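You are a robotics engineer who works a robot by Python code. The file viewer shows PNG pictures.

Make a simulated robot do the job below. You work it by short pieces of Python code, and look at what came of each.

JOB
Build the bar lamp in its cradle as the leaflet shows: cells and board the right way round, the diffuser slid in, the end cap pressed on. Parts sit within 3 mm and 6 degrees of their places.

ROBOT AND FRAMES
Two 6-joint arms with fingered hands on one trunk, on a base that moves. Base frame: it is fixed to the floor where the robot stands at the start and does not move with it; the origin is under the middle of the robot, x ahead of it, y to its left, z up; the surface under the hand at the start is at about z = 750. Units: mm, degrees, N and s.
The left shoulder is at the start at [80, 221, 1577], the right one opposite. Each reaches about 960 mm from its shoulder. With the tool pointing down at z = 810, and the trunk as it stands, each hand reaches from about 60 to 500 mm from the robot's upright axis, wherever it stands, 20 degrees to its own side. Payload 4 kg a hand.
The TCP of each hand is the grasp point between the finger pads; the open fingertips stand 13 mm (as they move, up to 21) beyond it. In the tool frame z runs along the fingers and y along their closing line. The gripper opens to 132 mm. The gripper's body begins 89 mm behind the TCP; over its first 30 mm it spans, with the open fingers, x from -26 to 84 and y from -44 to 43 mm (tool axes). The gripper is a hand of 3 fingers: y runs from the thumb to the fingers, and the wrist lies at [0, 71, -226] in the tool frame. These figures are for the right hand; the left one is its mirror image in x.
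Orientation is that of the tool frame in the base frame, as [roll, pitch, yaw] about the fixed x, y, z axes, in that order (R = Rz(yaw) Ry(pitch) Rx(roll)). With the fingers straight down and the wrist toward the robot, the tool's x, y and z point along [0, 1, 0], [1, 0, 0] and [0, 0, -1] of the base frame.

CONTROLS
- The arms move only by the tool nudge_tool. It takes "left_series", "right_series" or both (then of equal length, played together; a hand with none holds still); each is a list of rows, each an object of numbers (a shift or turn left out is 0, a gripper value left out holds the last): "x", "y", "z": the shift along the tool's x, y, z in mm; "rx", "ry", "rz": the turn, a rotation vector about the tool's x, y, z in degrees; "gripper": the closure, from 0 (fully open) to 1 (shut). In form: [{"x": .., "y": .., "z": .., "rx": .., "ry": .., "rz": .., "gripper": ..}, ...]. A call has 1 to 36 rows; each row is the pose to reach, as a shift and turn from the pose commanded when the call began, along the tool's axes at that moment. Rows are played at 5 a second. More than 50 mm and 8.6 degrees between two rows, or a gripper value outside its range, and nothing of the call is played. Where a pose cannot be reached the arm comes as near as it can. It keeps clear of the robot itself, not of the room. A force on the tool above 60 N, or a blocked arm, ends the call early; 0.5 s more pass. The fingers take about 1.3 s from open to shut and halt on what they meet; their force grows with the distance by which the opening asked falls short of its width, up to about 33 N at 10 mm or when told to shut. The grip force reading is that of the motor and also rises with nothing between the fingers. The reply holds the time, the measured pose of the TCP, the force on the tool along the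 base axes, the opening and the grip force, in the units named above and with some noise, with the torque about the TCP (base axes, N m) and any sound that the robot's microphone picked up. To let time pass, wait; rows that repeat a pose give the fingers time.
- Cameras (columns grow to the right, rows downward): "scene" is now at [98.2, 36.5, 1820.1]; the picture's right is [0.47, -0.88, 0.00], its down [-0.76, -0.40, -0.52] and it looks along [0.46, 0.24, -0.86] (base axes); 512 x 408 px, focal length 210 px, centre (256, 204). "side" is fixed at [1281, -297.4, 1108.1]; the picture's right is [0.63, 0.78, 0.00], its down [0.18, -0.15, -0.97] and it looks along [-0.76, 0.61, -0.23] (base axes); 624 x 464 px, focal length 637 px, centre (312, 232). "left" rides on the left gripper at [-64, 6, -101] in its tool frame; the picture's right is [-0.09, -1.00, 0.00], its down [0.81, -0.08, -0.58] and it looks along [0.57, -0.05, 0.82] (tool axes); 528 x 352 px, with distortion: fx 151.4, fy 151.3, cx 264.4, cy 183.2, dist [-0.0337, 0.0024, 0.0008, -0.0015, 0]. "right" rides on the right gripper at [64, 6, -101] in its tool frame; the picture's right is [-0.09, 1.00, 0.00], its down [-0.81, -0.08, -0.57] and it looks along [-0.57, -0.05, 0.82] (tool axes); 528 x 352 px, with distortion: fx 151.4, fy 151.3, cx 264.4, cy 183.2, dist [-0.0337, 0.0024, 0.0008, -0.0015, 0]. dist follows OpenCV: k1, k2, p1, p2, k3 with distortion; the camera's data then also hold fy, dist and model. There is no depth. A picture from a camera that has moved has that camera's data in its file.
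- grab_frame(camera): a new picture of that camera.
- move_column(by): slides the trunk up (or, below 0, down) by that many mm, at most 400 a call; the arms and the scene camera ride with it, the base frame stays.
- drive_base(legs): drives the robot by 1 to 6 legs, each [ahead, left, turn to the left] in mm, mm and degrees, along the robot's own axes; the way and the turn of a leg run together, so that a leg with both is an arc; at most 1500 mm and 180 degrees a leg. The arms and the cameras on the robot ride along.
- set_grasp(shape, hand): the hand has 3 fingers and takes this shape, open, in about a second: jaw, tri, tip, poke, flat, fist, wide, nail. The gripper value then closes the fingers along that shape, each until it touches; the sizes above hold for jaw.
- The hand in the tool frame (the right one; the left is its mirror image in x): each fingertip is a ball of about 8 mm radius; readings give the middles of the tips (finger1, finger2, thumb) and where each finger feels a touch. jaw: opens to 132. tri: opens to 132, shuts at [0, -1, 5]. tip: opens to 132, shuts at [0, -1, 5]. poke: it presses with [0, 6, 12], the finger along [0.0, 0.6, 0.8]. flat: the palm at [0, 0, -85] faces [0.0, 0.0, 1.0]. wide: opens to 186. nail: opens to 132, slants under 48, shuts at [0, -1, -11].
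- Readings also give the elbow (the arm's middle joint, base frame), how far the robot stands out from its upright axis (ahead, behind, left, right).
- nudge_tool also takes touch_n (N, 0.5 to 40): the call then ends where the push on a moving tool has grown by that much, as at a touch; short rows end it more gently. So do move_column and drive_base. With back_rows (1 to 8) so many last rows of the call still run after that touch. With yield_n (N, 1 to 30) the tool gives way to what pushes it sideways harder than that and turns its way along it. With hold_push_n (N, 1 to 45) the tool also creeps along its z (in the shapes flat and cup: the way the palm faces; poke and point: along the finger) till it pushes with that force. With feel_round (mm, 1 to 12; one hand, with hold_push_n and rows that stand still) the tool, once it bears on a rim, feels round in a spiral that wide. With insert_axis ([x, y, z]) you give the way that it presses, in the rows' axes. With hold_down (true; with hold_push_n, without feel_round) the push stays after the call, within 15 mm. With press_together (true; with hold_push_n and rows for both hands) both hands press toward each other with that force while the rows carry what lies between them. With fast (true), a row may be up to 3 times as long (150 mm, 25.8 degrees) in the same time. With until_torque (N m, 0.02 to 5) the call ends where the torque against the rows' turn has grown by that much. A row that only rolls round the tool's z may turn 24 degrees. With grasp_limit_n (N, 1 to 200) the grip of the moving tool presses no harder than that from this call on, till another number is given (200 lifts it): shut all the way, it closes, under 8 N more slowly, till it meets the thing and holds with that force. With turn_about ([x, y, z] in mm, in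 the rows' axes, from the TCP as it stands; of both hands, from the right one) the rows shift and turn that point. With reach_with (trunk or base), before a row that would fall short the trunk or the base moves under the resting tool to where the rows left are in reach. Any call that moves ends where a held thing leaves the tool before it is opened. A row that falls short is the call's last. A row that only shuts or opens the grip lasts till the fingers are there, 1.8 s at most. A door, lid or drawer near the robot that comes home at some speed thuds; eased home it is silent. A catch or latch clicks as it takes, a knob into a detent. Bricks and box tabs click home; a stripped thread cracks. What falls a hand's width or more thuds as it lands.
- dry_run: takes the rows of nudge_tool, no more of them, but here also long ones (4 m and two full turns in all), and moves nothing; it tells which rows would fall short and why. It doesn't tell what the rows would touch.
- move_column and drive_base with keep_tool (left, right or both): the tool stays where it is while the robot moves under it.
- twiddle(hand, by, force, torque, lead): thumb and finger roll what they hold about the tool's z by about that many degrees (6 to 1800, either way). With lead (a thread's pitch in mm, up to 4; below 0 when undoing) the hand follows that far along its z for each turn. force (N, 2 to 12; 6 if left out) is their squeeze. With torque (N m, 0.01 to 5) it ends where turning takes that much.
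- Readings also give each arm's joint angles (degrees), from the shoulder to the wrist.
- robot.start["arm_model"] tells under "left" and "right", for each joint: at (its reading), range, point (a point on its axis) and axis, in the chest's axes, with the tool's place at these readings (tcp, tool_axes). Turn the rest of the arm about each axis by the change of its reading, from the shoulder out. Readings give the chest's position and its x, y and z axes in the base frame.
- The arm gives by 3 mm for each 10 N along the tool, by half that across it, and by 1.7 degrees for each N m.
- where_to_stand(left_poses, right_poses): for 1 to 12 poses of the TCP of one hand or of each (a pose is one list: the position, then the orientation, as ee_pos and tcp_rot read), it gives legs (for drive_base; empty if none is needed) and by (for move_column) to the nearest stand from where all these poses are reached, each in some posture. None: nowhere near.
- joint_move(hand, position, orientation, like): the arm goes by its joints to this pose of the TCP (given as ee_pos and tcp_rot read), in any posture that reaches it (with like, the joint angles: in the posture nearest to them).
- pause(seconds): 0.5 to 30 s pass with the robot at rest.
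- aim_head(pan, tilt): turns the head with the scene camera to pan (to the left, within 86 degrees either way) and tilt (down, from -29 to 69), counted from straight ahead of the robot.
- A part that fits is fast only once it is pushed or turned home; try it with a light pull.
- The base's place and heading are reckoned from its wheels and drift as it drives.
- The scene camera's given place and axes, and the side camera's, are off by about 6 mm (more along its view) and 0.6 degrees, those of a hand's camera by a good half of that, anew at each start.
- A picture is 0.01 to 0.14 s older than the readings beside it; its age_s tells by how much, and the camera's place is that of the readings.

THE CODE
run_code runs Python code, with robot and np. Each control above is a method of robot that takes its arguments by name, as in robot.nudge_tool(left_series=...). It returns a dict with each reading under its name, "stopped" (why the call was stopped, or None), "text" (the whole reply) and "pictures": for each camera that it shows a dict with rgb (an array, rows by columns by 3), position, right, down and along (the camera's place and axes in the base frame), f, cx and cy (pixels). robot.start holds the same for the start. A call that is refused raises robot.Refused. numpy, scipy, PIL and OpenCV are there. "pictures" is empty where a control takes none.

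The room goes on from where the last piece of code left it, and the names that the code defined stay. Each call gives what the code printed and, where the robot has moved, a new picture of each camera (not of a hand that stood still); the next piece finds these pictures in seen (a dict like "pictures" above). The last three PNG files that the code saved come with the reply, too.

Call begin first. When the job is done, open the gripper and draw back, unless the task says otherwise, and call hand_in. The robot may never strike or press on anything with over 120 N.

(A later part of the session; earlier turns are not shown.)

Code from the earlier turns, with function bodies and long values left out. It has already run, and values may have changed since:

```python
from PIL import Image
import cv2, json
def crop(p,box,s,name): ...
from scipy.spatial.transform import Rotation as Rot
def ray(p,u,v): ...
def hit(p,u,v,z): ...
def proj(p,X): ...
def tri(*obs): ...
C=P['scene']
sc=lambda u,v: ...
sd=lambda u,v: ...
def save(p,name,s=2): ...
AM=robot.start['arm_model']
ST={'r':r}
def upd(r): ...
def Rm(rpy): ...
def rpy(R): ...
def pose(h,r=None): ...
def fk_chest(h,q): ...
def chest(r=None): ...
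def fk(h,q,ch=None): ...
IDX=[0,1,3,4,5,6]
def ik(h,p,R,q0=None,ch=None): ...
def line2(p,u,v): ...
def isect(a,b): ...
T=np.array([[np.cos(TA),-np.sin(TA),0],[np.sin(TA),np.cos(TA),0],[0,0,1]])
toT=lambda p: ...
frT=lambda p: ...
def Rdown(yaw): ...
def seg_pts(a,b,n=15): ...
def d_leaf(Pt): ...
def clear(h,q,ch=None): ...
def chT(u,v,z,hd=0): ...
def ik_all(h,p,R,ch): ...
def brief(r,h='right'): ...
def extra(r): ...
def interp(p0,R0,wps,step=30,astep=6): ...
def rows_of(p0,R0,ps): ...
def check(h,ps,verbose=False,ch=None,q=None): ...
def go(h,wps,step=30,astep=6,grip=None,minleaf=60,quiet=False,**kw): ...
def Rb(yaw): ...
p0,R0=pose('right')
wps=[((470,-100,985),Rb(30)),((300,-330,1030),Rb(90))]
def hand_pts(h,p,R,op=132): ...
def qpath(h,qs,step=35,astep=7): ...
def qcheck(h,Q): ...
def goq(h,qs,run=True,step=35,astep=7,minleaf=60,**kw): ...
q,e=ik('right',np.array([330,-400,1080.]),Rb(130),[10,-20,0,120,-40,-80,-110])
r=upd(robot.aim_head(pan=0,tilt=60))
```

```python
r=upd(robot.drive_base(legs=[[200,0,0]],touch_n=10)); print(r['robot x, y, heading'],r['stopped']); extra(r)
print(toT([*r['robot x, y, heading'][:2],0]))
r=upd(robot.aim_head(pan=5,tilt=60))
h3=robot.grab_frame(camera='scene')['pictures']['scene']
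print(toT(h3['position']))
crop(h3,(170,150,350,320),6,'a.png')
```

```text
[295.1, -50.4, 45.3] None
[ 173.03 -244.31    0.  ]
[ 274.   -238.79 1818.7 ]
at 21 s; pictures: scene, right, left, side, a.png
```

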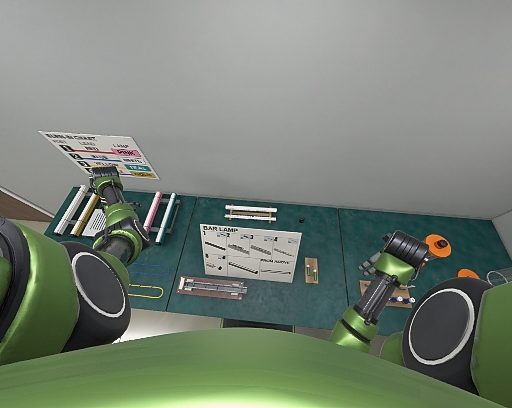

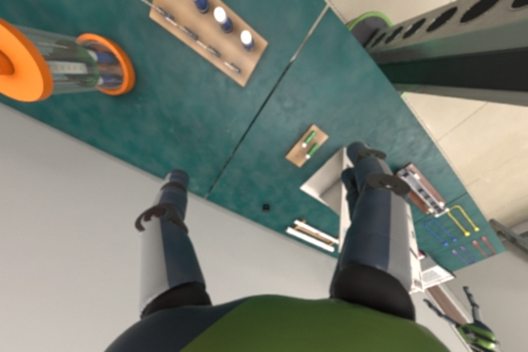

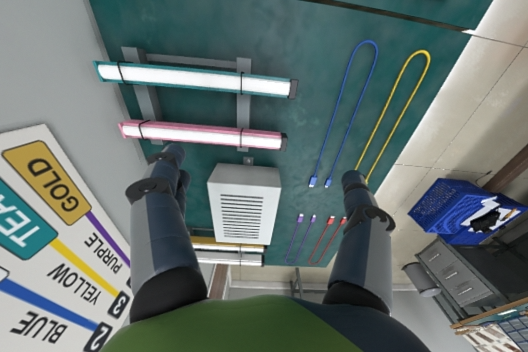

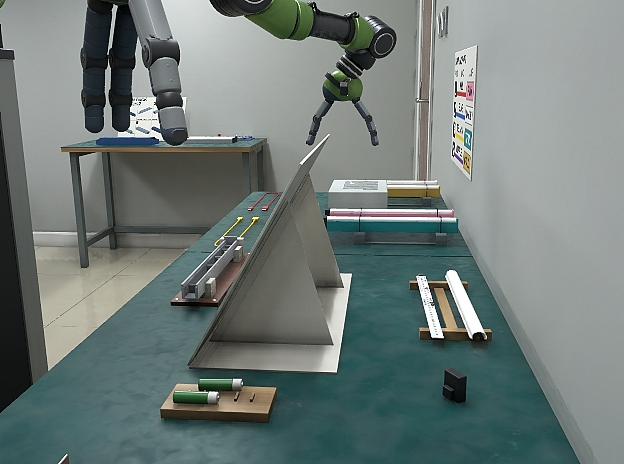

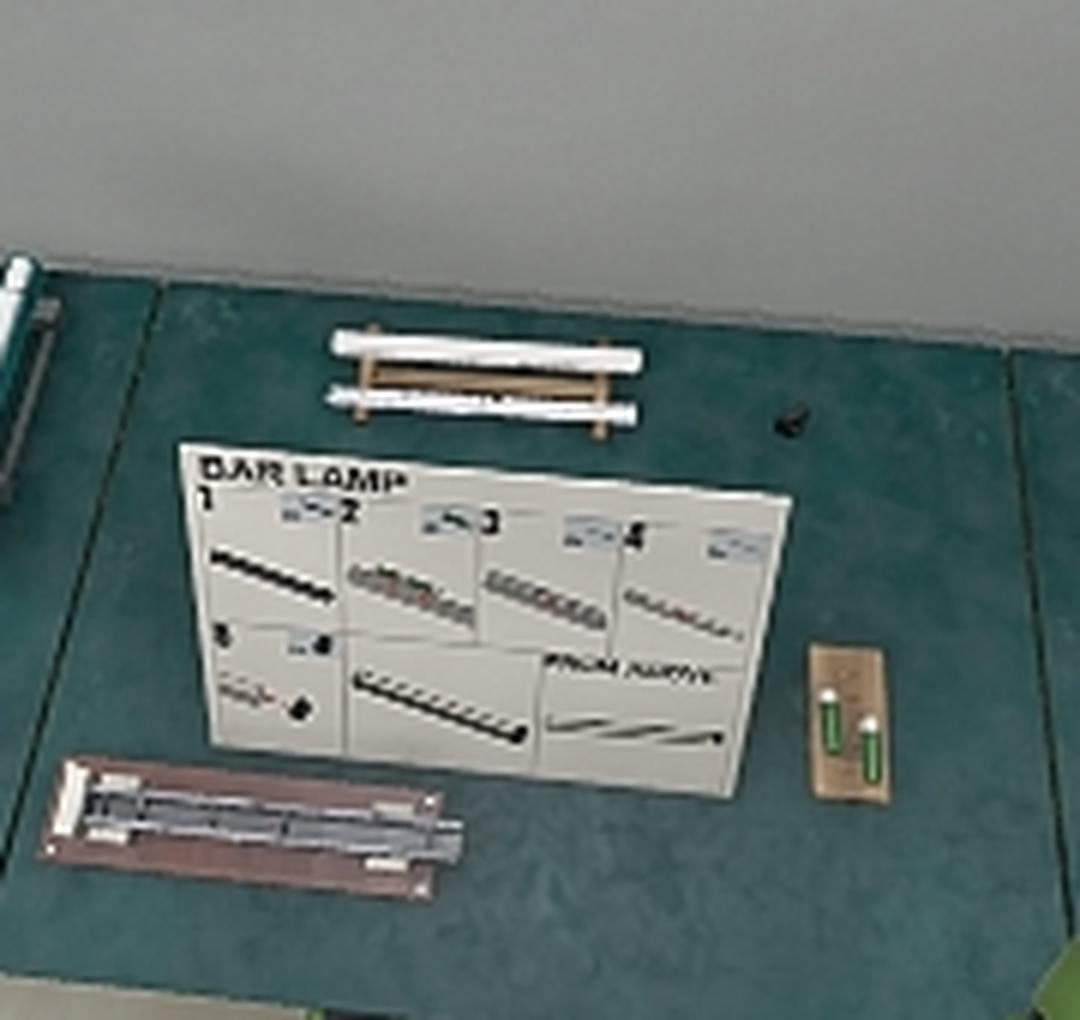

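```python
def Rzy(z,y):
    z=np.array(z,float);z/=np.linalg.norm(z);y=np.array(y,float);y-=z*(y@z);y/=np.linalg.norm(y);return T@np.array([np.cross(y,z),y,z]).T
def margin(h,q):
    rg=np.array(AM[h]['range'])[IDX]; x=np.array(q)[IDX]; return float(np.minimum(x-rg[:,0],rg[:,1]-x).min())
def sols(h,pT,R,ch=None):
    o=ik_all(h,frT(pT),R,ch); q0=np.array(ST['r'][h+'_joint angles'])
    return sorted(o,key=lambda q:np.abs(q-q0).sum())
print(ST['r']['left_joint angles'])
nl=np.array([0.885,0,-0.465])
def leafpt(v,s): return np.array([468+0.465*s,v,752+0.885*s])
for v in (-20,-130,-230,-340):
  for zdir in ([0.885,0,-0.465],[0.6,0,-0.8]):
    R=Rzy(zdir,[0,-1,0]); pT=leafpt(v,190)-nl*50
    print(v,zdir,[(q.round().tolist(),clear('left',q)) for q in sols('left',pT,R)[:1]])
```

```text
[40.8, 32.8, 0.0, 50.0, -27.0, -112.8, -44.6]
-20 [0.885, 0, -0.465] [([-46.0, -36.0, 0.0, 96.0, -72.0, -79.0, 9.0], (222, 550))]
-20 [0.6, 0, -0.8] [([-27.0, -34.0, 0.0, 110.0, -54.0, -74.0, -34.0], (205, 501))]
-130 [0.885, 0, -0.465] [([-70.0, -23.0, 0.0, 90.0, -61.0, -102.0, 12.0], (222, 550))]
-130 [0.6, 0, -0.8] [([-54.0, -24.0, 0.0, 104.0, -49.0, -98.0, -22.0], (205, 501))]
-230 [0.885, 0, -0.465] [([-77.0, -10.0, 0.0, 80.0, -58.0, -109.0, 12.0], (222, 550))]
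-230 [0.6, 0, -0.8] [([-65.0, -11.0, 0.0, 94.0, -46.0, -108.0, -16.0], (205, 501))]
-340 [0.885, 0, -0.465] [([-81.0, 7.0, 0.0, 61.0, -56.0, -111.0, 16.0], (222, 550))]
-340 [0.6, 0, -0.8] [([-72.0, 5.0, 0.0, 77.0, -44.0, -112.0, -11.0], (205, 501))]
at 21 s; pictures: none, as the robot has not moved
```

```python
R1=Rzy([0.8,0,-0.6],[0,-1,0])
qa=sols('left',(470,230,1080),Rdown(-60))[0]
qb=sols('left',leafpt(-70,215)-nl*75,R1)[0]
print(qa,qb)
r=goq('left',[qa,qb])
def shot(c): return robot.grab_frame(camera=c)['pictures'][c]
def rectify(p,O,ex,ey,w,h,s,name=None):
    # O: table-frame top-left corner, ex,ey: table-frame axes of picture right/down, s px per mm
    gx,gy=np.meshgrid((np.arange(int(w*s))+.5)/s,(np.arange(int(h*s))+.5)/s)
    X=np.array(O,float)+gx[...,None]*np.array(ex,float)+gy[...,None]*np.array(ey,float)
    uv=proj(p,frT(X.reshape(-1,3))).reshape(*gx.shape,2).astype(np.float32)
    im=cv2.remap(p['rgb'],uv[...,0],uv[...,1],cv2.INTER_CUBIC)
    if name: Image.fromarray(im).save(name)
    return im
L1=shot('left')
rectify(L1,leafpt(40,310),[0,-1,0],[-.465,0,-.885],280,310,4,'a.png');
```

```text
[  37.05   -6.56    0.    120.66  -41.05 -103.82 -111.28] [-58.02 -34.64   0.   107.98 -59.66 -94.31  -4.46]
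{'n': 26, 'leaf': 176, 'wall': 242, 'hleaf': 1, 'hz': 946, 'hu': 690}
Traceback (most recent call last):
  File "code12", line 6, in <module>
    r=goq('left',[qa,qb])
  File "code8", line 24, in goq
    assert c['leaf']>=minleaf and c['wall']>=55 and c['hleaf']>=15 and c['hu']<895 and c['hz']>800
           ^^^^^^^^^^^^^^^^^^^^^^^^^^^^^^^^^^^^^^^^^^^^^^^^^^^^^^^^^^^^^^^^^^^^^^^^^^^^^^^^^^^^^^^
AssertionError
at 21 s; pictures: none, as the robot has not moved
```

```python
def shot(c): return robot.grab_frame(camera=c)['pictures'][c]
def rectify(p,O,ex,ey,w,h,s,name=None):
    gx,gy=np.meshgrid((np.arange(int(w*s))+.5)/s,(np.arange(int(h*s))+.5)/s)
    X=np.array(O,float)+gx[...,None]*np.array(ex,float)+gy[...,None]*np.array(ey,float)
    uv=proj(p,frT(X.reshape(-1,3))).reshape(*gx.shape,2).astype(np.float32)
    im=cv2.remap(p['rgb'],uv[...,0],uv[...,1],cv2.INTER_CUBIC)
    if name: Image.fromarray(im).save(name)
    return im
qa2=sols('left',(470,110,1060),R1)[0]; print(qa2)
r=goq('left',[qa,qa2],run=False)
Q=qpath('left',[qa,qa2])
for q in Q[::2]: print(toT(fk('left',q)[0]).round(),end=' ')
r=goq('left',[qa,qa2])
r=go('left',[(frT(leafpt(-70,215)-nl*75),R1)])
L1=shot('left')
rectify(L1,leafpt(40,310),[0,-1,0],[-.465,0,-.885],280,310,4,'a.png');
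```

```text
[  58.23  -47.65    0.    126.9    32.61  -20.21 -152.41]
{'n': 24, 'leaf': 276, 'wall': 242, 'hleaf': 106, 'hz': 964, 'hu': 690}
[605. 338. 978.] [592. 317. 986.] [ 569.  293. 1002.] [ 535.  267. 1027.] [ 494.  242. 1060.] [ 468.  222. 1063.] [ 468.  200. 1035.] [ 471.  174. 1017.] [ 476.  148. 1010.] [ 482.  126. 1015.] [ 483.  113. 1029.] [ 477.  109. 1049.] {'n': 24, 'leaf': 276, 'wall': 242, 'hleaf': 106, 'hz': 964, 'hu': 690}
left T [ 478.64  154.64 1011.6 ] rpyT [168.1 -19.6   0.7] F [-0.    0.42 -0.9 ] op 131.9 gf 0.0 q [46.5, -25.6, 0.0, 123.7, -7.2, -65.0, -130.0] stop None
  > left hand out of reach, approached as far as the arm can: row 17 (row 17: the arm would meet the robot's body; short by 7.0 mm and 3.0 degrees)
  > left joints allow a turn about the tool's z of: [0.0, -70.0]
{'err': np.float64(0.0), 'leaf': np.int64(243), 'wall': np.int64(499), 'dq': 25, 'q': array([-57., -35.,   0., 108., -60., -93.,  -5.])}
left T [ 478.92  153.37 1011.  ] rpyT [168.2 -19.6   0.9] F [-0.07  0.35 -0.5 ] op 131.9 gf 0.1 q [46.2, -25.7, 0.0, 123.8, -7.3, -64.9, -129.6] stop None
  > left hand out of reach, approached as far as the arm can: row 1 (row 1: the arm would meet the robot's body; short by 28.0 mm and 4.0 degrees)
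  > left joints allow a turn about the tool's z of: [0.0, -70.0]
at 25 s; pictures: scene, left, side, a.png
```

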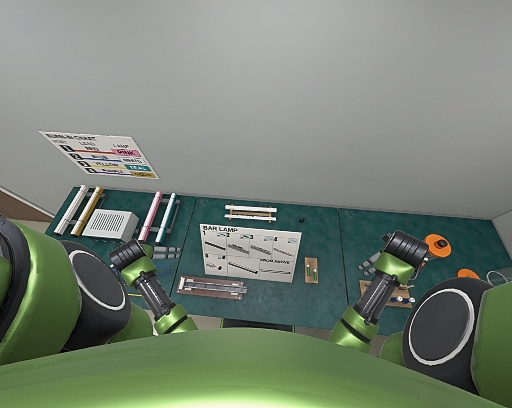

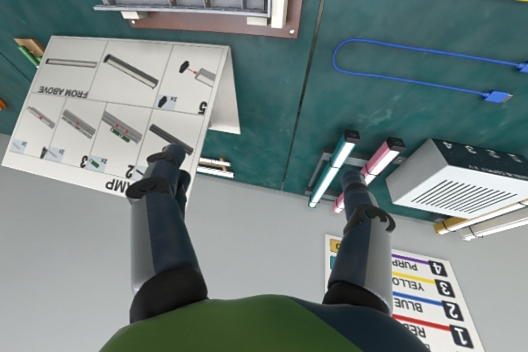

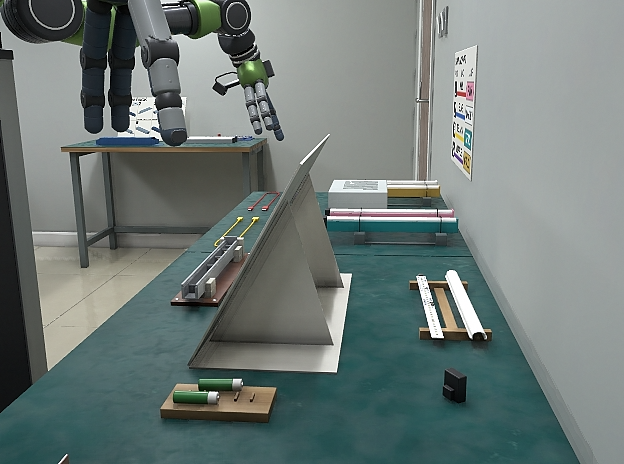

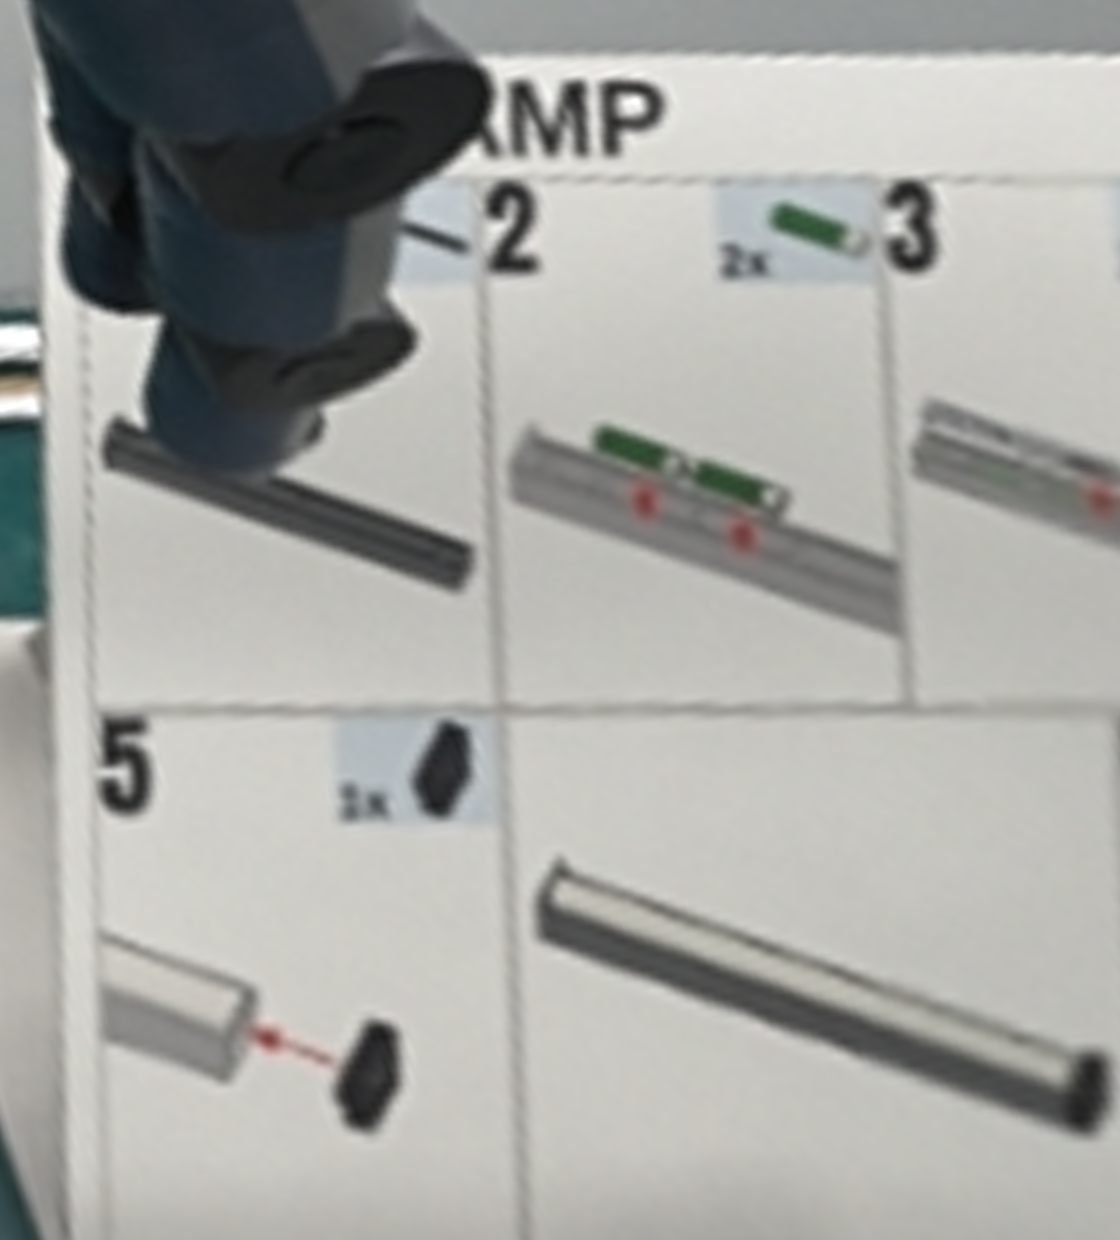

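```python
def dry(h,wps,step=30,astep=6):
    p0,R0=pose(h); ps=interp(p0,R0,wps,step,astep)
    while len(ps)>36: step*=1.3;astep*=1.3; ps=interp(p0,R0,wps,step,astep)
    return robot.dry_run(**{h+'_series':rows_of(p0,R0,ps)})
d=dry('left',[(frT(leafpt(-70,215)-nl*75),R1)]); print(d)
d=dry('left',[(frT(leafpt(-70,215)-nl*45),Rdown(-90))]); print(d['text'])
d=dry('right',[(frT((490,-480,1080)),Rdown(90)),(frT(leafpt(-230,215)-nl*45),Rdown(90))]); print(d['text'])
rectify(L1,leafpt(-40,300),[0,-1,0],[-.465,0,-.885],380,180,3,'a.png');
```

```text
{'stopped': None, 'text': "left hand would fall short: row 1, 2, 3, 4, 5, 6, 7, 8 (row 1: the arm would meet the robot's body; short by 28.0 mm and 4.0 degrees; another posture of the arm reaches the last pose; with reach_with the robot looks for a place from which the rows are in reach)\nleft fingertips at the last pose, as now bent (base frame): [[453.0, 251.0, 966.0], [463.0, 261.0, 985.0], [352.0, 361.0, 975.0]]", 'left hand would fall short': "row 1, 2, 3, 4, 5, 6, 7, 8 (row 1: the arm would meet the robot's body; short by 28.0 mm and 4.0 degrees; another posture of the arm reaches the last pose; with reach_with the robot looks for a place from which the rows are in reach)", 'left fingertips at the last pose, as now bent (base frame)': [[453.0, 251.0, 966.0], [463.0, 261.0, 985.0], [352.0, 361.0, 975.0]], 'pictures': {}}
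left hand would fall short: row 1, 2, 3, 4, 5, 6, 7, 8 (row 1: the arm would meet the robot's body; short by 29.0 mm and 3.0 degrees; another posture of the arm reaches the last pose; with reach_with the robot looks for a place from which the rows are in reach)
left fingertips at the last pose, as now bent (base frame): [[465.0, 263.0, 959.0], [482.0, 280.0, 959.0], [369.0, 377.0, 960.0]]
right hand would fall short: row 8, 9, 10, 11, 12, 13, 14, 15, 16, 17 (row 8: joint 5 at its end (1 is at the shoulder); short by 26.0 mm and 0.0 degrees; no clear posture reaches the last pose from here; it does with the base -71.0 mm ahead and 71.0 to the left; it does with the tool turned by [11.0, 11.0, 0.0] degrees about the base axes; with reach_with the robot looks for a place from which the rows are in reach)
right fingertips at the last pose, as now bent (base frame): [[474.0, 253.0, 958.0], [491.0, 270.0, 958.0], [588.0, 156.0, 959.0]]
at 25 s; pictures: scene, side, a.png
```

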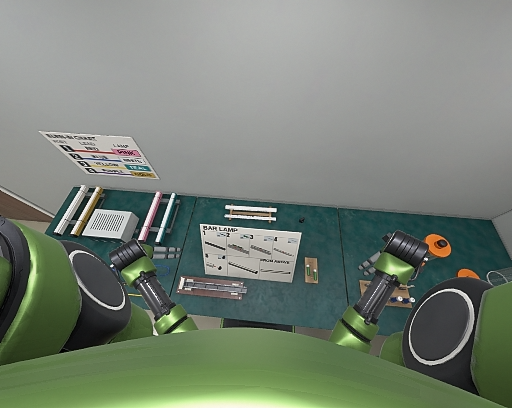

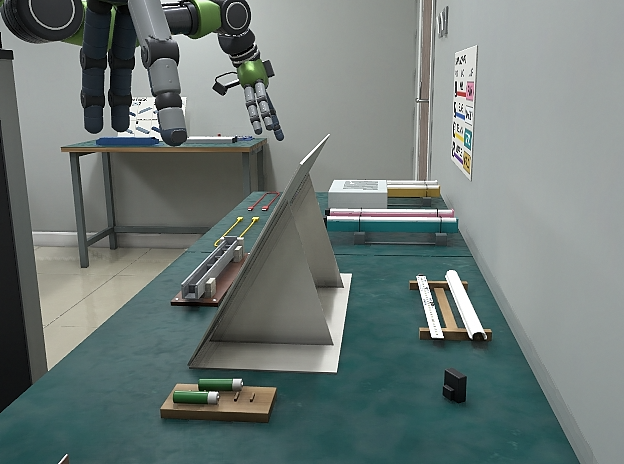

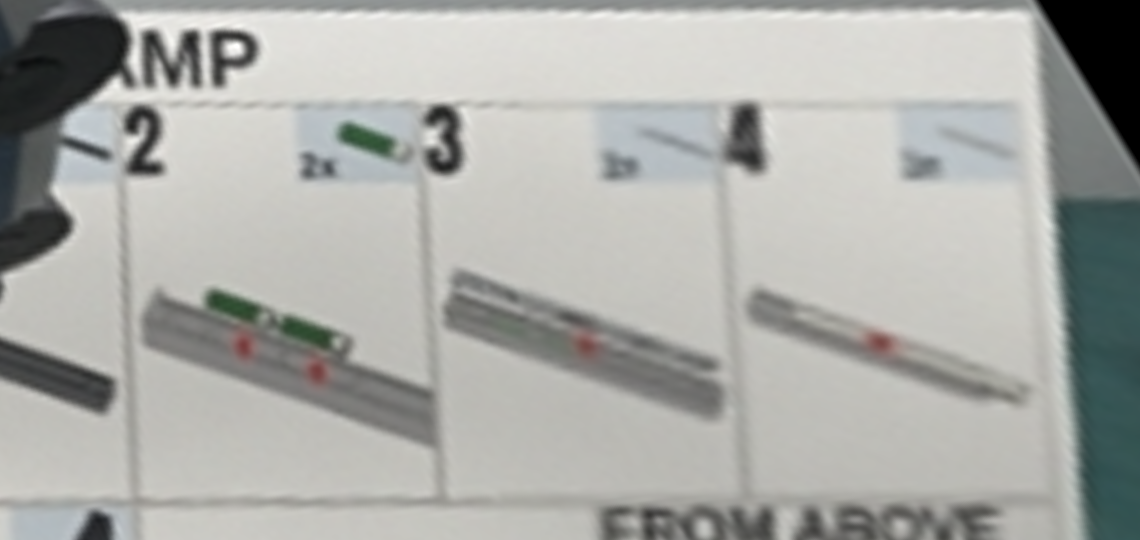

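```python
def go(h,wps,step=30,astep=6,grip=None,minleaf=60,minwall=55,quiet=False,**kw):
    p0,R0=pose(h); ps=interp(p0,R0,wps,step,astep)
    c=check(h,ps); H=np.concatenate([hand_pts(h,p,R,ST['r'][h+'_opening']) for p,R in ps]); c['hleaf']=round(d_leaf(H).min()); c['hu']=round(H[:,0].max())
    if not quiet: print({k:(v.tolist() if hasattr(v,'tolist') else v) for k,v in c.items()})
    assert c['err']<6 and c['leaf']>=minleaf and c['wall']>=minwall and c['hleaf']>=12 and c['hu']<897,c
    if not quiet:
        d=dry(h,wps,step,astep); assert 'would fall short' not in d['text'],d['text']
    while ps:
        part,ps=ps[:34],ps[34:]
        rows=rows_of(p0,R0,part)
        if grip is not None:
            for w in rows: w['gripper']=grip
        r=upd(robot.nudge_tool(**{h+'_series':rows},**kw)); p0,R0=part[-1]
        if r['stopped'] or 'out of reach' in r['text']: break
    if not quiet or r['stopped']: brief(r,h)
    extra(r); assert 'out of reach' not in r['text']
    return r
wps=[(frT((640,200,1000)),Rdown(-90)),(frT((790,120,960)),Rdown(-90)),(frT((790,-60,900)),Rdown(-90))]
print(check('left',interp(*pose('left'),wps),True)); print(dry('left',wps)['text'])
```

```text
[ 506.  161. 1009.] [  39.  -20.    0.  120.  -15.  -69. -123.] 0.0 (255, 453)
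[ 533.  169. 1007.] [  34.  -15.    0.  116.  -21.  -73. -119.] 0.0 (237, 417)
[ 559.  177. 1006.] [  30.  -10.    0.  111.  -25.  -77. -117.] 0.0 (222, 380)
[ 586.  184. 1004.] [  26.   -5.    0.  106.  -30.  -79. -115.] 0.0 (213, 344)
[ 613.  192. 1002.] [  24.    1.    0.  100.  -33.  -82. -114.] 0.0 (209, 307)
[ 640.  200. 1000.] [  22.    6.    0.   92.  -37.  -83. -113.] 0.0 (211, 270)
[665. 187. 993.] [  19.    9.    0.   88.  -38.  -83. -109.] 0.0 (202, 245)
[690. 173. 987.] [  16.   12.    0.   82.  -38.  -83. -106.] 0.0 (198, 220)
[715. 160. 980.] [  14.   16.    0.   77.  -39.  -83. -102.] 0.0 (195, 195)
[740. 147. 973.] [ 12.  20.   0.  70. -39. -82. -99.] 0.0 (194, 170)
[765. 133. 967.] [ 10.  24.   0.  62. -40. -81. -95.] 0.0 (197, 145)
[790. 120. 960.] [  8.  29.   0.  53. -40. -79. -91.] 0.0 (205, 120)
[790.  94. 951.] [  5.  29.   0.  52. -40. -80. -88.] 0.0 (200, 120)
[790.  69. 943.] [  2.  29.   0.  50. -41. -80. -85.] 0.0 (195, 120)
[790.  43. 934.] [ -0.  29.   0.  48. -41. -80. -82.] 0.0 (191, 120)
[790.  17. 926.] [ -3.  30.   0.  45. -40. -81. -78.] 0.0 (187, 120)
[790.  -9. 917.] [ -6.  32.   0.  41. -40. -80. -75.] 0.0 (185, 120)
[790. -34. 909.] [ -8.  34.   0.  36. -40. -79. -71.] 0.0 (184, 120)
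[790. -60. 900.] [-11.  38.   0.  27. -40. -78. -66.] 0.0 (185, 120)
{'err': np.float64(0.0), 'leaf': np.int64(184), 'wall': np.int64(120), 'dq': 9, 'q': array([-11.,  38.,   0.,  27., -40., -78., -66.])}
every row is in reach
left fingertips at the last pose, as now bent (base frame): [[644.0, 455.0, 897.0], [661.0, 472.0, 897.0], [547.0, 569.0, 897.0]]
at 25 s; pictures: scene, side
```

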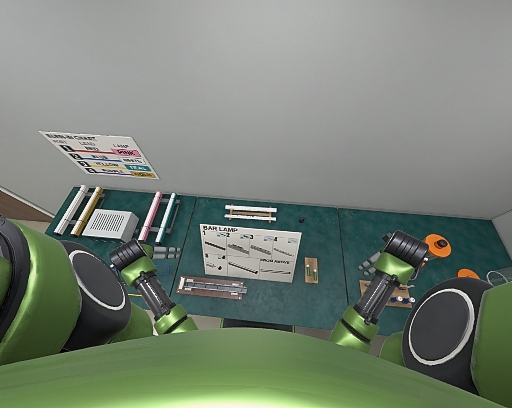

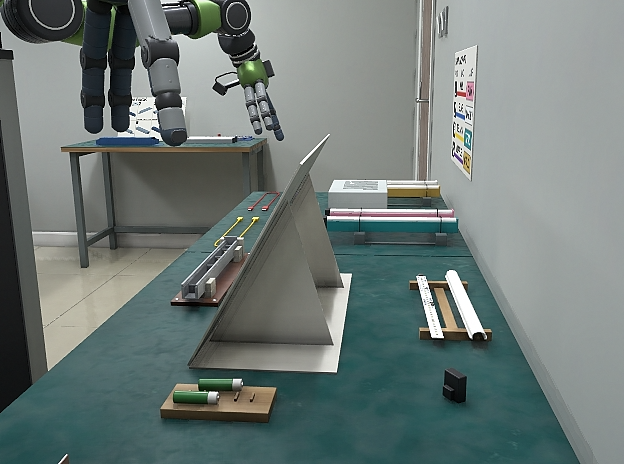

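```python
r=go('left',wps)
L2=shot('left')
r=go('left',[(frT((800,-155,915)),Rdown(-90))])
L3=shot('left')
def top(p,u0,u1,v0,v1,z,s,name=None):  # picture up = +u, right = -v
    return rectify(p,(u1,v1,z),(0,-1,0),(-1,0,0),v1-v0,u1-u0,s,name)
top(L3,730,920,-470,30,768,2.5,'a.png');
```

```text
{'err': 0.0, 'leaf': 184, 'wall': 120, 'dq': 9, 'q': [-11.0, 38.0, 0.0, 27.0, -40.0, -78.0, -66.0], 'hleaf': 64, 'hu': 816}
left T [789.7  -58.27 899.9 ] rpyT [179.8  -0.2  -0.2] F [0.28 0.71 0.6 ] op 131.9 gf 0.1 q [-11.1, 33.3, 0.0, 36.1, -39.6, -80.5, -68.4] stop None
  > left joints allow a turn about the tool's z of: [80.0, -10.0]
{'err': 6.8, 'leaf': 188, 'wall': 114, 'dq': 11, 'q': [-20.0, 47.0, 0.0, 12.0, -38.0, -78.0, -56.0], 'hleaf': 100, 'hu': 826}
Traceback (most recent call last):
  File "code16", line 4, in <module>
    r=go('left',[(frT((800,-155,915)),Rdown(-90))])
  File "code15", line 6, in go
    assert c['err']<6 and c['leaf']>=minleaf and c['wall']>=minwall and c['hleaf']>=12 and c['hu']<897,c
           ^^^^^^^^^^^^^^^^^^^^^^^^^^^^^^^^^^^^^^^^^^^^^^^^^^^^^^^^^^^^^^^^^^^^^^^^^^^^^^^^^^^^^^^^^^^
AssertionError: {'err': np.float64(6.8), 'leaf': np.int64(188), 'wall': np.int64(114), 'dq': 11, 'q': array([-20.,  47.,   0.,  12., -38., -78., -56.]), 'hleaf': 100, 'hu': 826}
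at 30 s; pictures: scene, left, side
```

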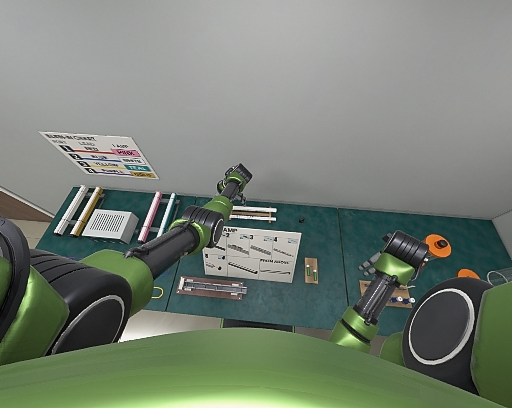

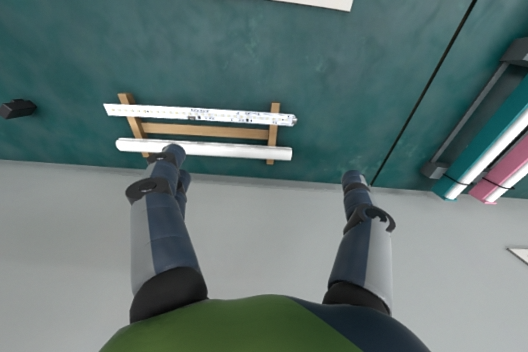

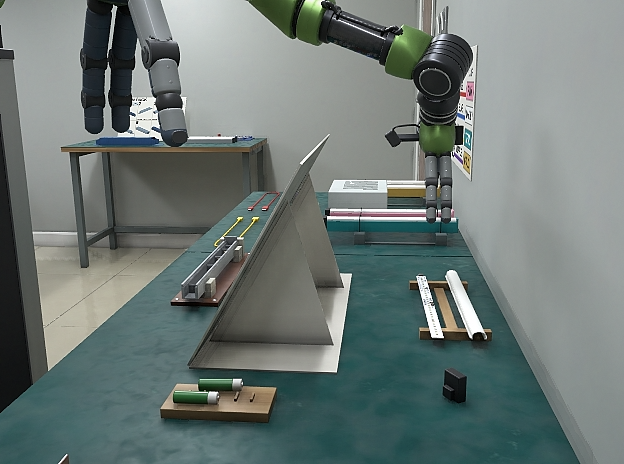

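```python
def top(p,u0,u1,v0,v1,z,s,name=None):  # picture up = +u, right = -v
    return rectify(p,(u1,v1,z),(0,-1,0),(-1,0,0),v1-v0,u1-u0,s,name)
print(ST['r']['chest position'])
r=upd(robot.move_column(by=-80,touch_n=8)); brief(r,'left'); print(r['chest position'], clear('left',r['left_joint angles']))
L3=shot('left')
r=go('left',[(frT((785,-150,825)),Rdown(-90))]); print(r['chest position'])
L4=shot('left')
a=top(L3,730,860,-330,30,768,3.5);b=top(L4,730,860,-330,30,768,3.5)
Image.fromarray(np.vstack([a,b])).save('a.png')
```

```text
[299.6, -50.6, 1577.2]
left T [788.07 -58.34 820.8 ] rpyT [179.7  -0.2  -0.2] F [-0.28 -1.13  0.2 ] op 131.9 gf 0.1 q [-11.0, 33.4, 0.0, 35.5, -39.7, -80.2, -68.2] stop None
[300.0, -51.2, 1498.0] (107, 125)
{'err': 1.8, 'leaf': 113, 'wall': 123, 'dq': 10, 'q': [-20.0, 46.0, 0.0, 12.0, -38.0, -77.0, -55.0], 'hleaf': 108, 'hu': 814}
left T [ 781.99 -148.85  824.3 ] rpyT [179.8   0.2  -0.2] F [0.99 0.42 0.8 ] op 131.9 gf 0.0 q [-20.2, 48.0, 0.0, 7.8, -38.5, -75.5, -53.6] stop None
  > left joints allow a turn about the tool's z of: [0.0, 0.0]
[298.7, -51.3, 1496.5]
at 37 s; pictures: scene, right, left, side, a.png
```

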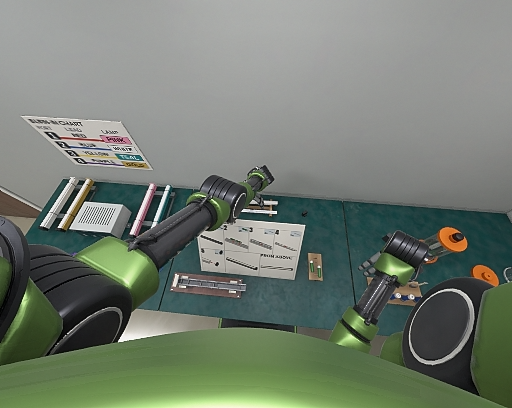

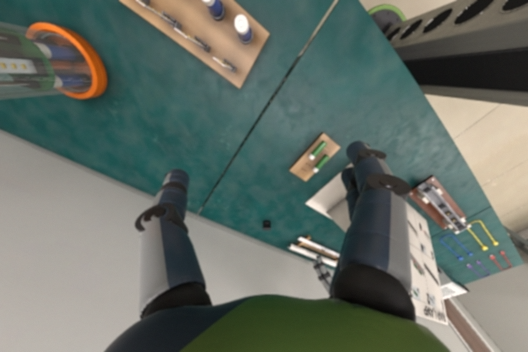

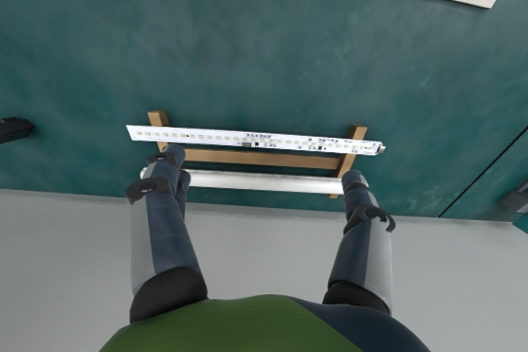

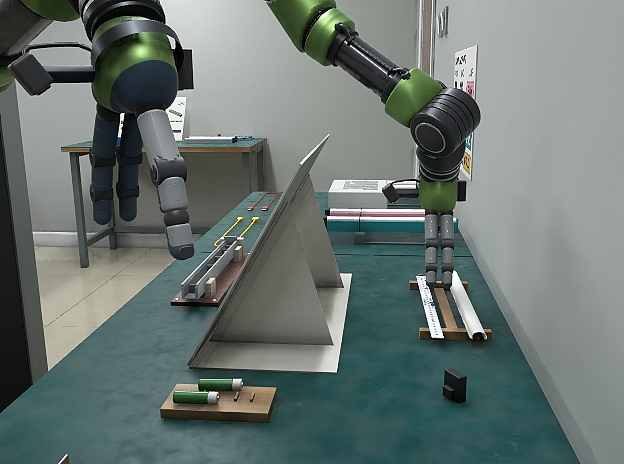

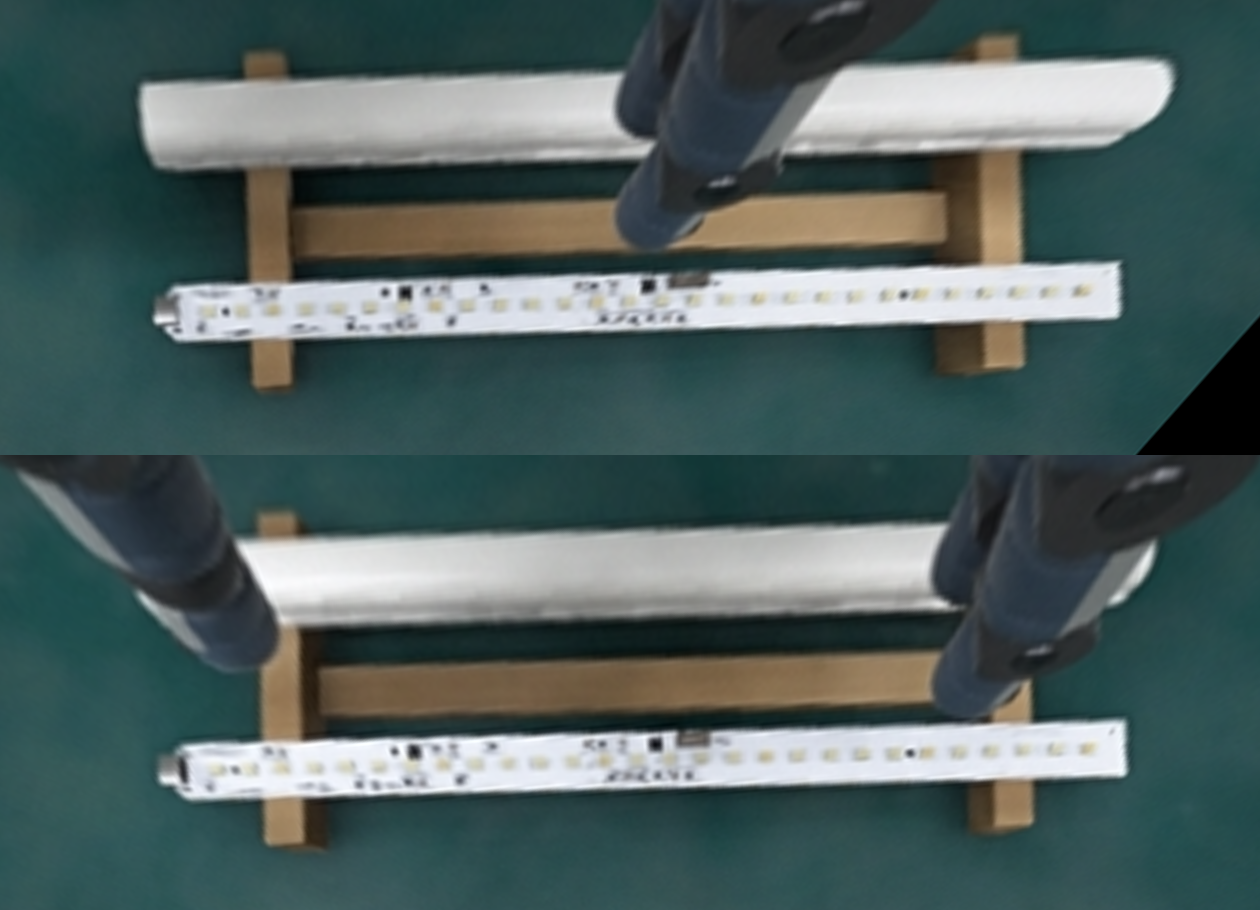

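```python
r=upd(robot.move_column(by=80)); print(r['chest position'])
r=go('left',[(frT((770,-100,980)),Rdown(-90)),(frT((740,-60,1080)),Rdown(-90))])
r=upd(robot.drive_base(legs=[[-190,0,0]])); print(toT([*r['robot x, y, heading'][:2],0]),r['robot x, y, heading'],r['stopped']); extra(r)
brief(r,'left');brief(r,'right')
for v in (-90,-190,-290):
  for zd in ([0.8,0,-0.6],[0.6,0,-0.8]):
    R1=Rzy(zd,[0,-1,0]); wps=[(frT((480,-100,1070)),R1),(frT(leafpt(v,180)-nl*50),R1)]
    print(v,zd,check('left',interp(*pose('left'),wps)),dry('left',wps)['text'].split('\n')[0])
```

```text
[298.6, -49.7, 1575.1]
{'err': 119.3, 'leaf': 195, 'wall': 34, 'dq': 3, 'q': [-13.0, 62.0, 0.0, 2.0, -39.0, -91.0, -69.0], 'hleaf': 87, 'hu': 806}
Traceback (most recent call last):
  File "code18", line 3, in <module>
    r=go('left',[(frT((770,-100,980)),Rdown(-90)),(frT((740,-60,1080)),Rdown(-90))])
  File "code15", line 6, in go
    assert c['err']<6 and c['leaf']>=minleaf and c['wall']>=minwall and c['hleaf']>=12 and c['hu']<897,c
           ^^^^^^^^^^^^^^^^^^^^^^^^^^^^^^^^^^^^^^^^^^^^^^^^^^^^^^^^^^^^^^^^^^^^^^^^^^^^^^^^^^^^^^^^^^^
AssertionError: {'err': np.float64(119.3), 'leaf': np.int64(195), 'wall': np.int64(34), 'dq': 3, 'q': array([-13.,  62.,   0.,   2., -39., -91., -69.]), 'hleaf': 87, 'hu': 806}
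at 39 s; pictures: scene, right, left, side
```

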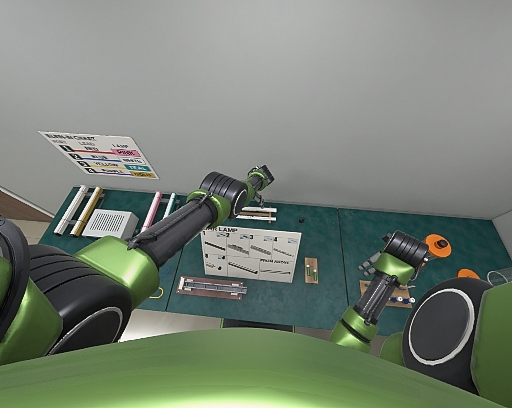

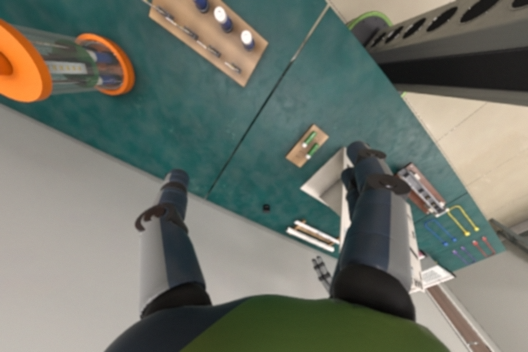

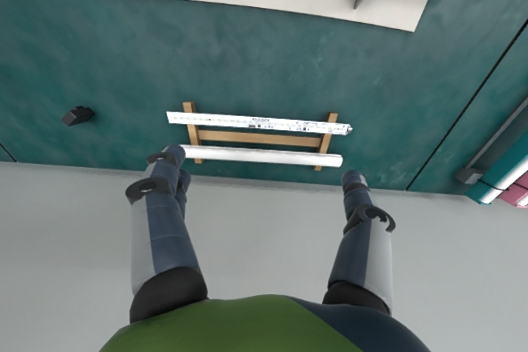

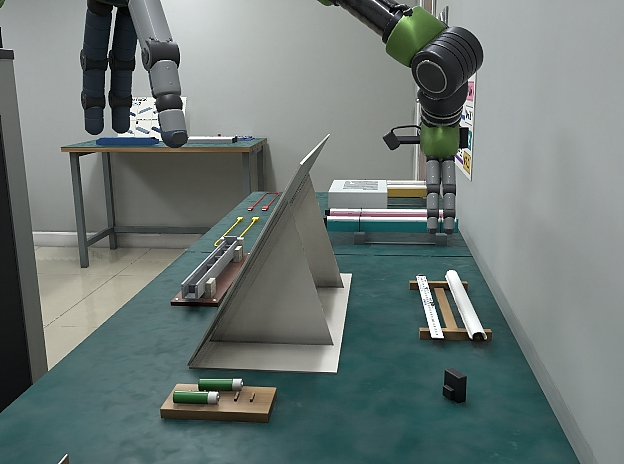

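```python
_ik=ik
def ik(h,p,R,q0=None,ch=None):
    q0=np.array(ST['r'][h+'_joint angles'] if q0 is None else q0,float)
    if q0[3]<35: q0[1]-=(35-q0[3])/2; q0[3]=35
    return _ik(h,p,R,q0,ch)
Rl=Rzy([0.35,0,-0.94],[0,-1,0])
r=go('left',[(frT((770,-80,940)),Rdown(-90)),(frT((765,-60,1075)),Rl)])
r=upd(robot.drive_base(legs=[[-190,0,0]])); print(toT([*r['robot x, y, heading'][:2],0]),r['robot x, y, heading'],r['stopped']); extra(r)
brief(r,'left');brief(r,'right')
for v in (-90,-190,-290):
  for zd in ([0.8,0,-0.6],[0.6,0,-0.8]):
    R1=Rzy(zd,[0,-1,0]); wps=[(frT((500,-100,1040)),R1),(frT(leafpt(v,180)-nl*50),R1)]
    print(v,zd,check('left',interp(*pose('left'),wps)),dry('left',wps)['text'].split('\n')[0])
```

```text
{'err': 0.0, 'leaf': 183, 'wall': 131, 'dq': 32, 'q': [-14.0, 11.0, 0.0, 97.0, -44.0, -97.0, -79.0], 'hleaf': 80, 'hu': 805}
left T [ 764.03  -60.88 1076.2 ] rpyT [-179.5  -20.5    0.3] F [ 0.57 -0.71 -0.8 ] op 131.9 gf 0.1 q [-14.3, 11.0, 0.0, 97.4, -44.4, -97.6, -78.5] stop None
  > left joints allow a turn about the tool's z of: [90.0, -30.0]
[ -24.89 -251.45    0.  ] [160.2, -195.4, 45.1] None
left T [ 566.53  -63.64 1076.7 ] rpyT [-179.6  -20.5    0.3] F [0.57 1.41 0.1 ] op 131.9 gf 0.1 q [-14.3, 10.9, 0.0, 97.5, -44.4, -97.6, -78.5] stop None
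right T [ 308.51 -648.49 1079.2 ] rpyT [-180.    -0.1 -140. ] F [-0.14 -0.57  0.7 ] op 132.1 gf 0.1 q [31.3, -19.5, 0.0, 131.8, -12.6, -74.3, -162.0] stop None
-90 [0.8, 0, -0.6] {'err': np.float64(0.0), 'leaf': np.int64(219), 'wall': np.int64(430), 'dq': 9, 'q': array([-26.,  -8.,   0.,  82., -66., -67., -19.])} every row is in reach
-90 [0.6, 0, -0.8] {'err': np.float64(0.0), 'leaf': np.int64(204), 'wall': np.int64(441), 'dq': 9, 'q': array([-22.,  -4.,   0.,  86., -53., -75., -42.])} every row is in reach
-190 [0.8, 0, -0.6] {'err': np.float64(0.0), 'leaf': np.int64(219), 'wall': np.int64(430), 'dq': 9, 'q': array([-40.,   0.,   0.,  73., -64., -79., -13.])} every row is in reach
-190 [0.6, 0, -0.8] {'err': np.float64(0.0), 'leaf': np.int64(204), 'wall': np.int64(441), 'dq': 9, 'q': array([-36.,   4.,   0.,  77., -52., -85., -33.])} every row is in reach
-290 [0.8, 0, -0.6] {'err': np.float64(0.0), 'leaf': np.int64(219), 'wall': np.int64(430), 'dq': 9, 'q': array([-51.,  13.,   0.,  58., -62., -87.,  -5.])} every row is in reach
-290 [0.6, 0, -0.8] {'err': np.float64(0.0), 'leaf': np.int64(204), 'wall': np.int64(441), 'dq': 9, 'q': array([-46.,  15.,   0.,  63., -51., -91., -24.])} every row is in reach
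at 43 s; pictures: scene, right, left, side
```

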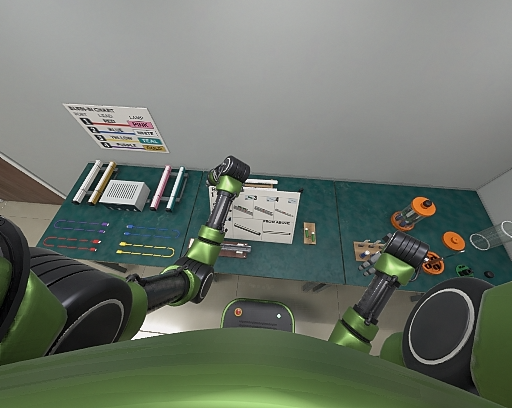

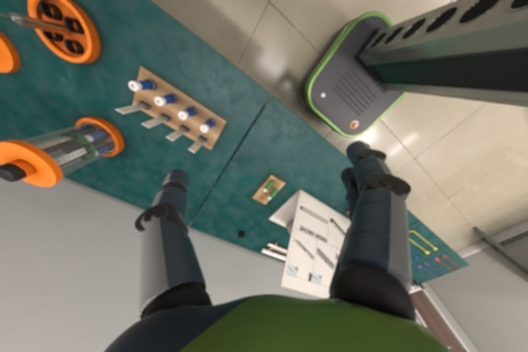

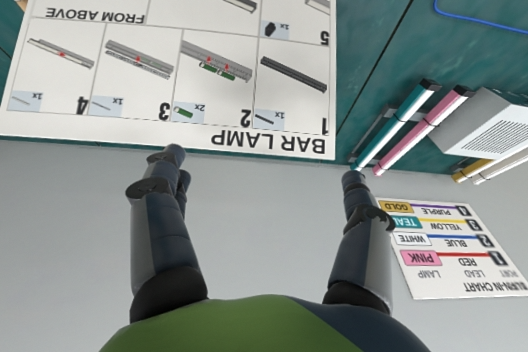

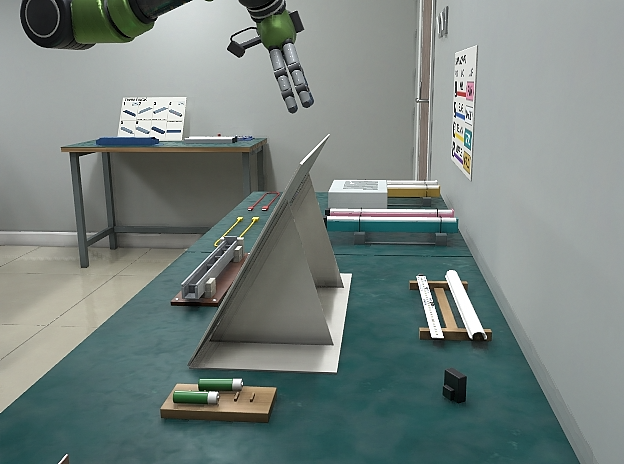

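```python
R1=Rzy([0.8,0,-0.6],[0,-1,0])
r=go('left',[(frT((520,-130,1040)),R1),(frT(leafpt(-225,225)-nl*42),R1)])
L5=shot('left')
rectify(L5,leafpt(-70,280),[0,-1,0],[-.465,0,-.885],330,150,4,'a.png');
rectify(L5,leafpt(-175,275),[0,-1,0],[-.465,0,-.885],120,130,9,'b.png');
```

```text
{'err': 0.0, 'leaf': 211, 'wall': 426, 'dq': 9, 'q': [-42.0, 5.0, 0.0, 74.0, -63.0, -83.0, -17.0], 'hleaf': 28, 'hu': 587}
left T [ 537.83 -225.43  969.  ] rpyT [-180.   -53.2    0.1] F [-0.07  0.64 -0.4 ] op 131.9 gf 0.1 q [-42.0, 5.3, 0.0, 73.8, -63.3, -83.5, -16.7] stop None
  > left joints allow a turn about the tool's z of: [130.0, -200.0]
at 46 s; pictures: scene, left, side, a.png, b.png
```

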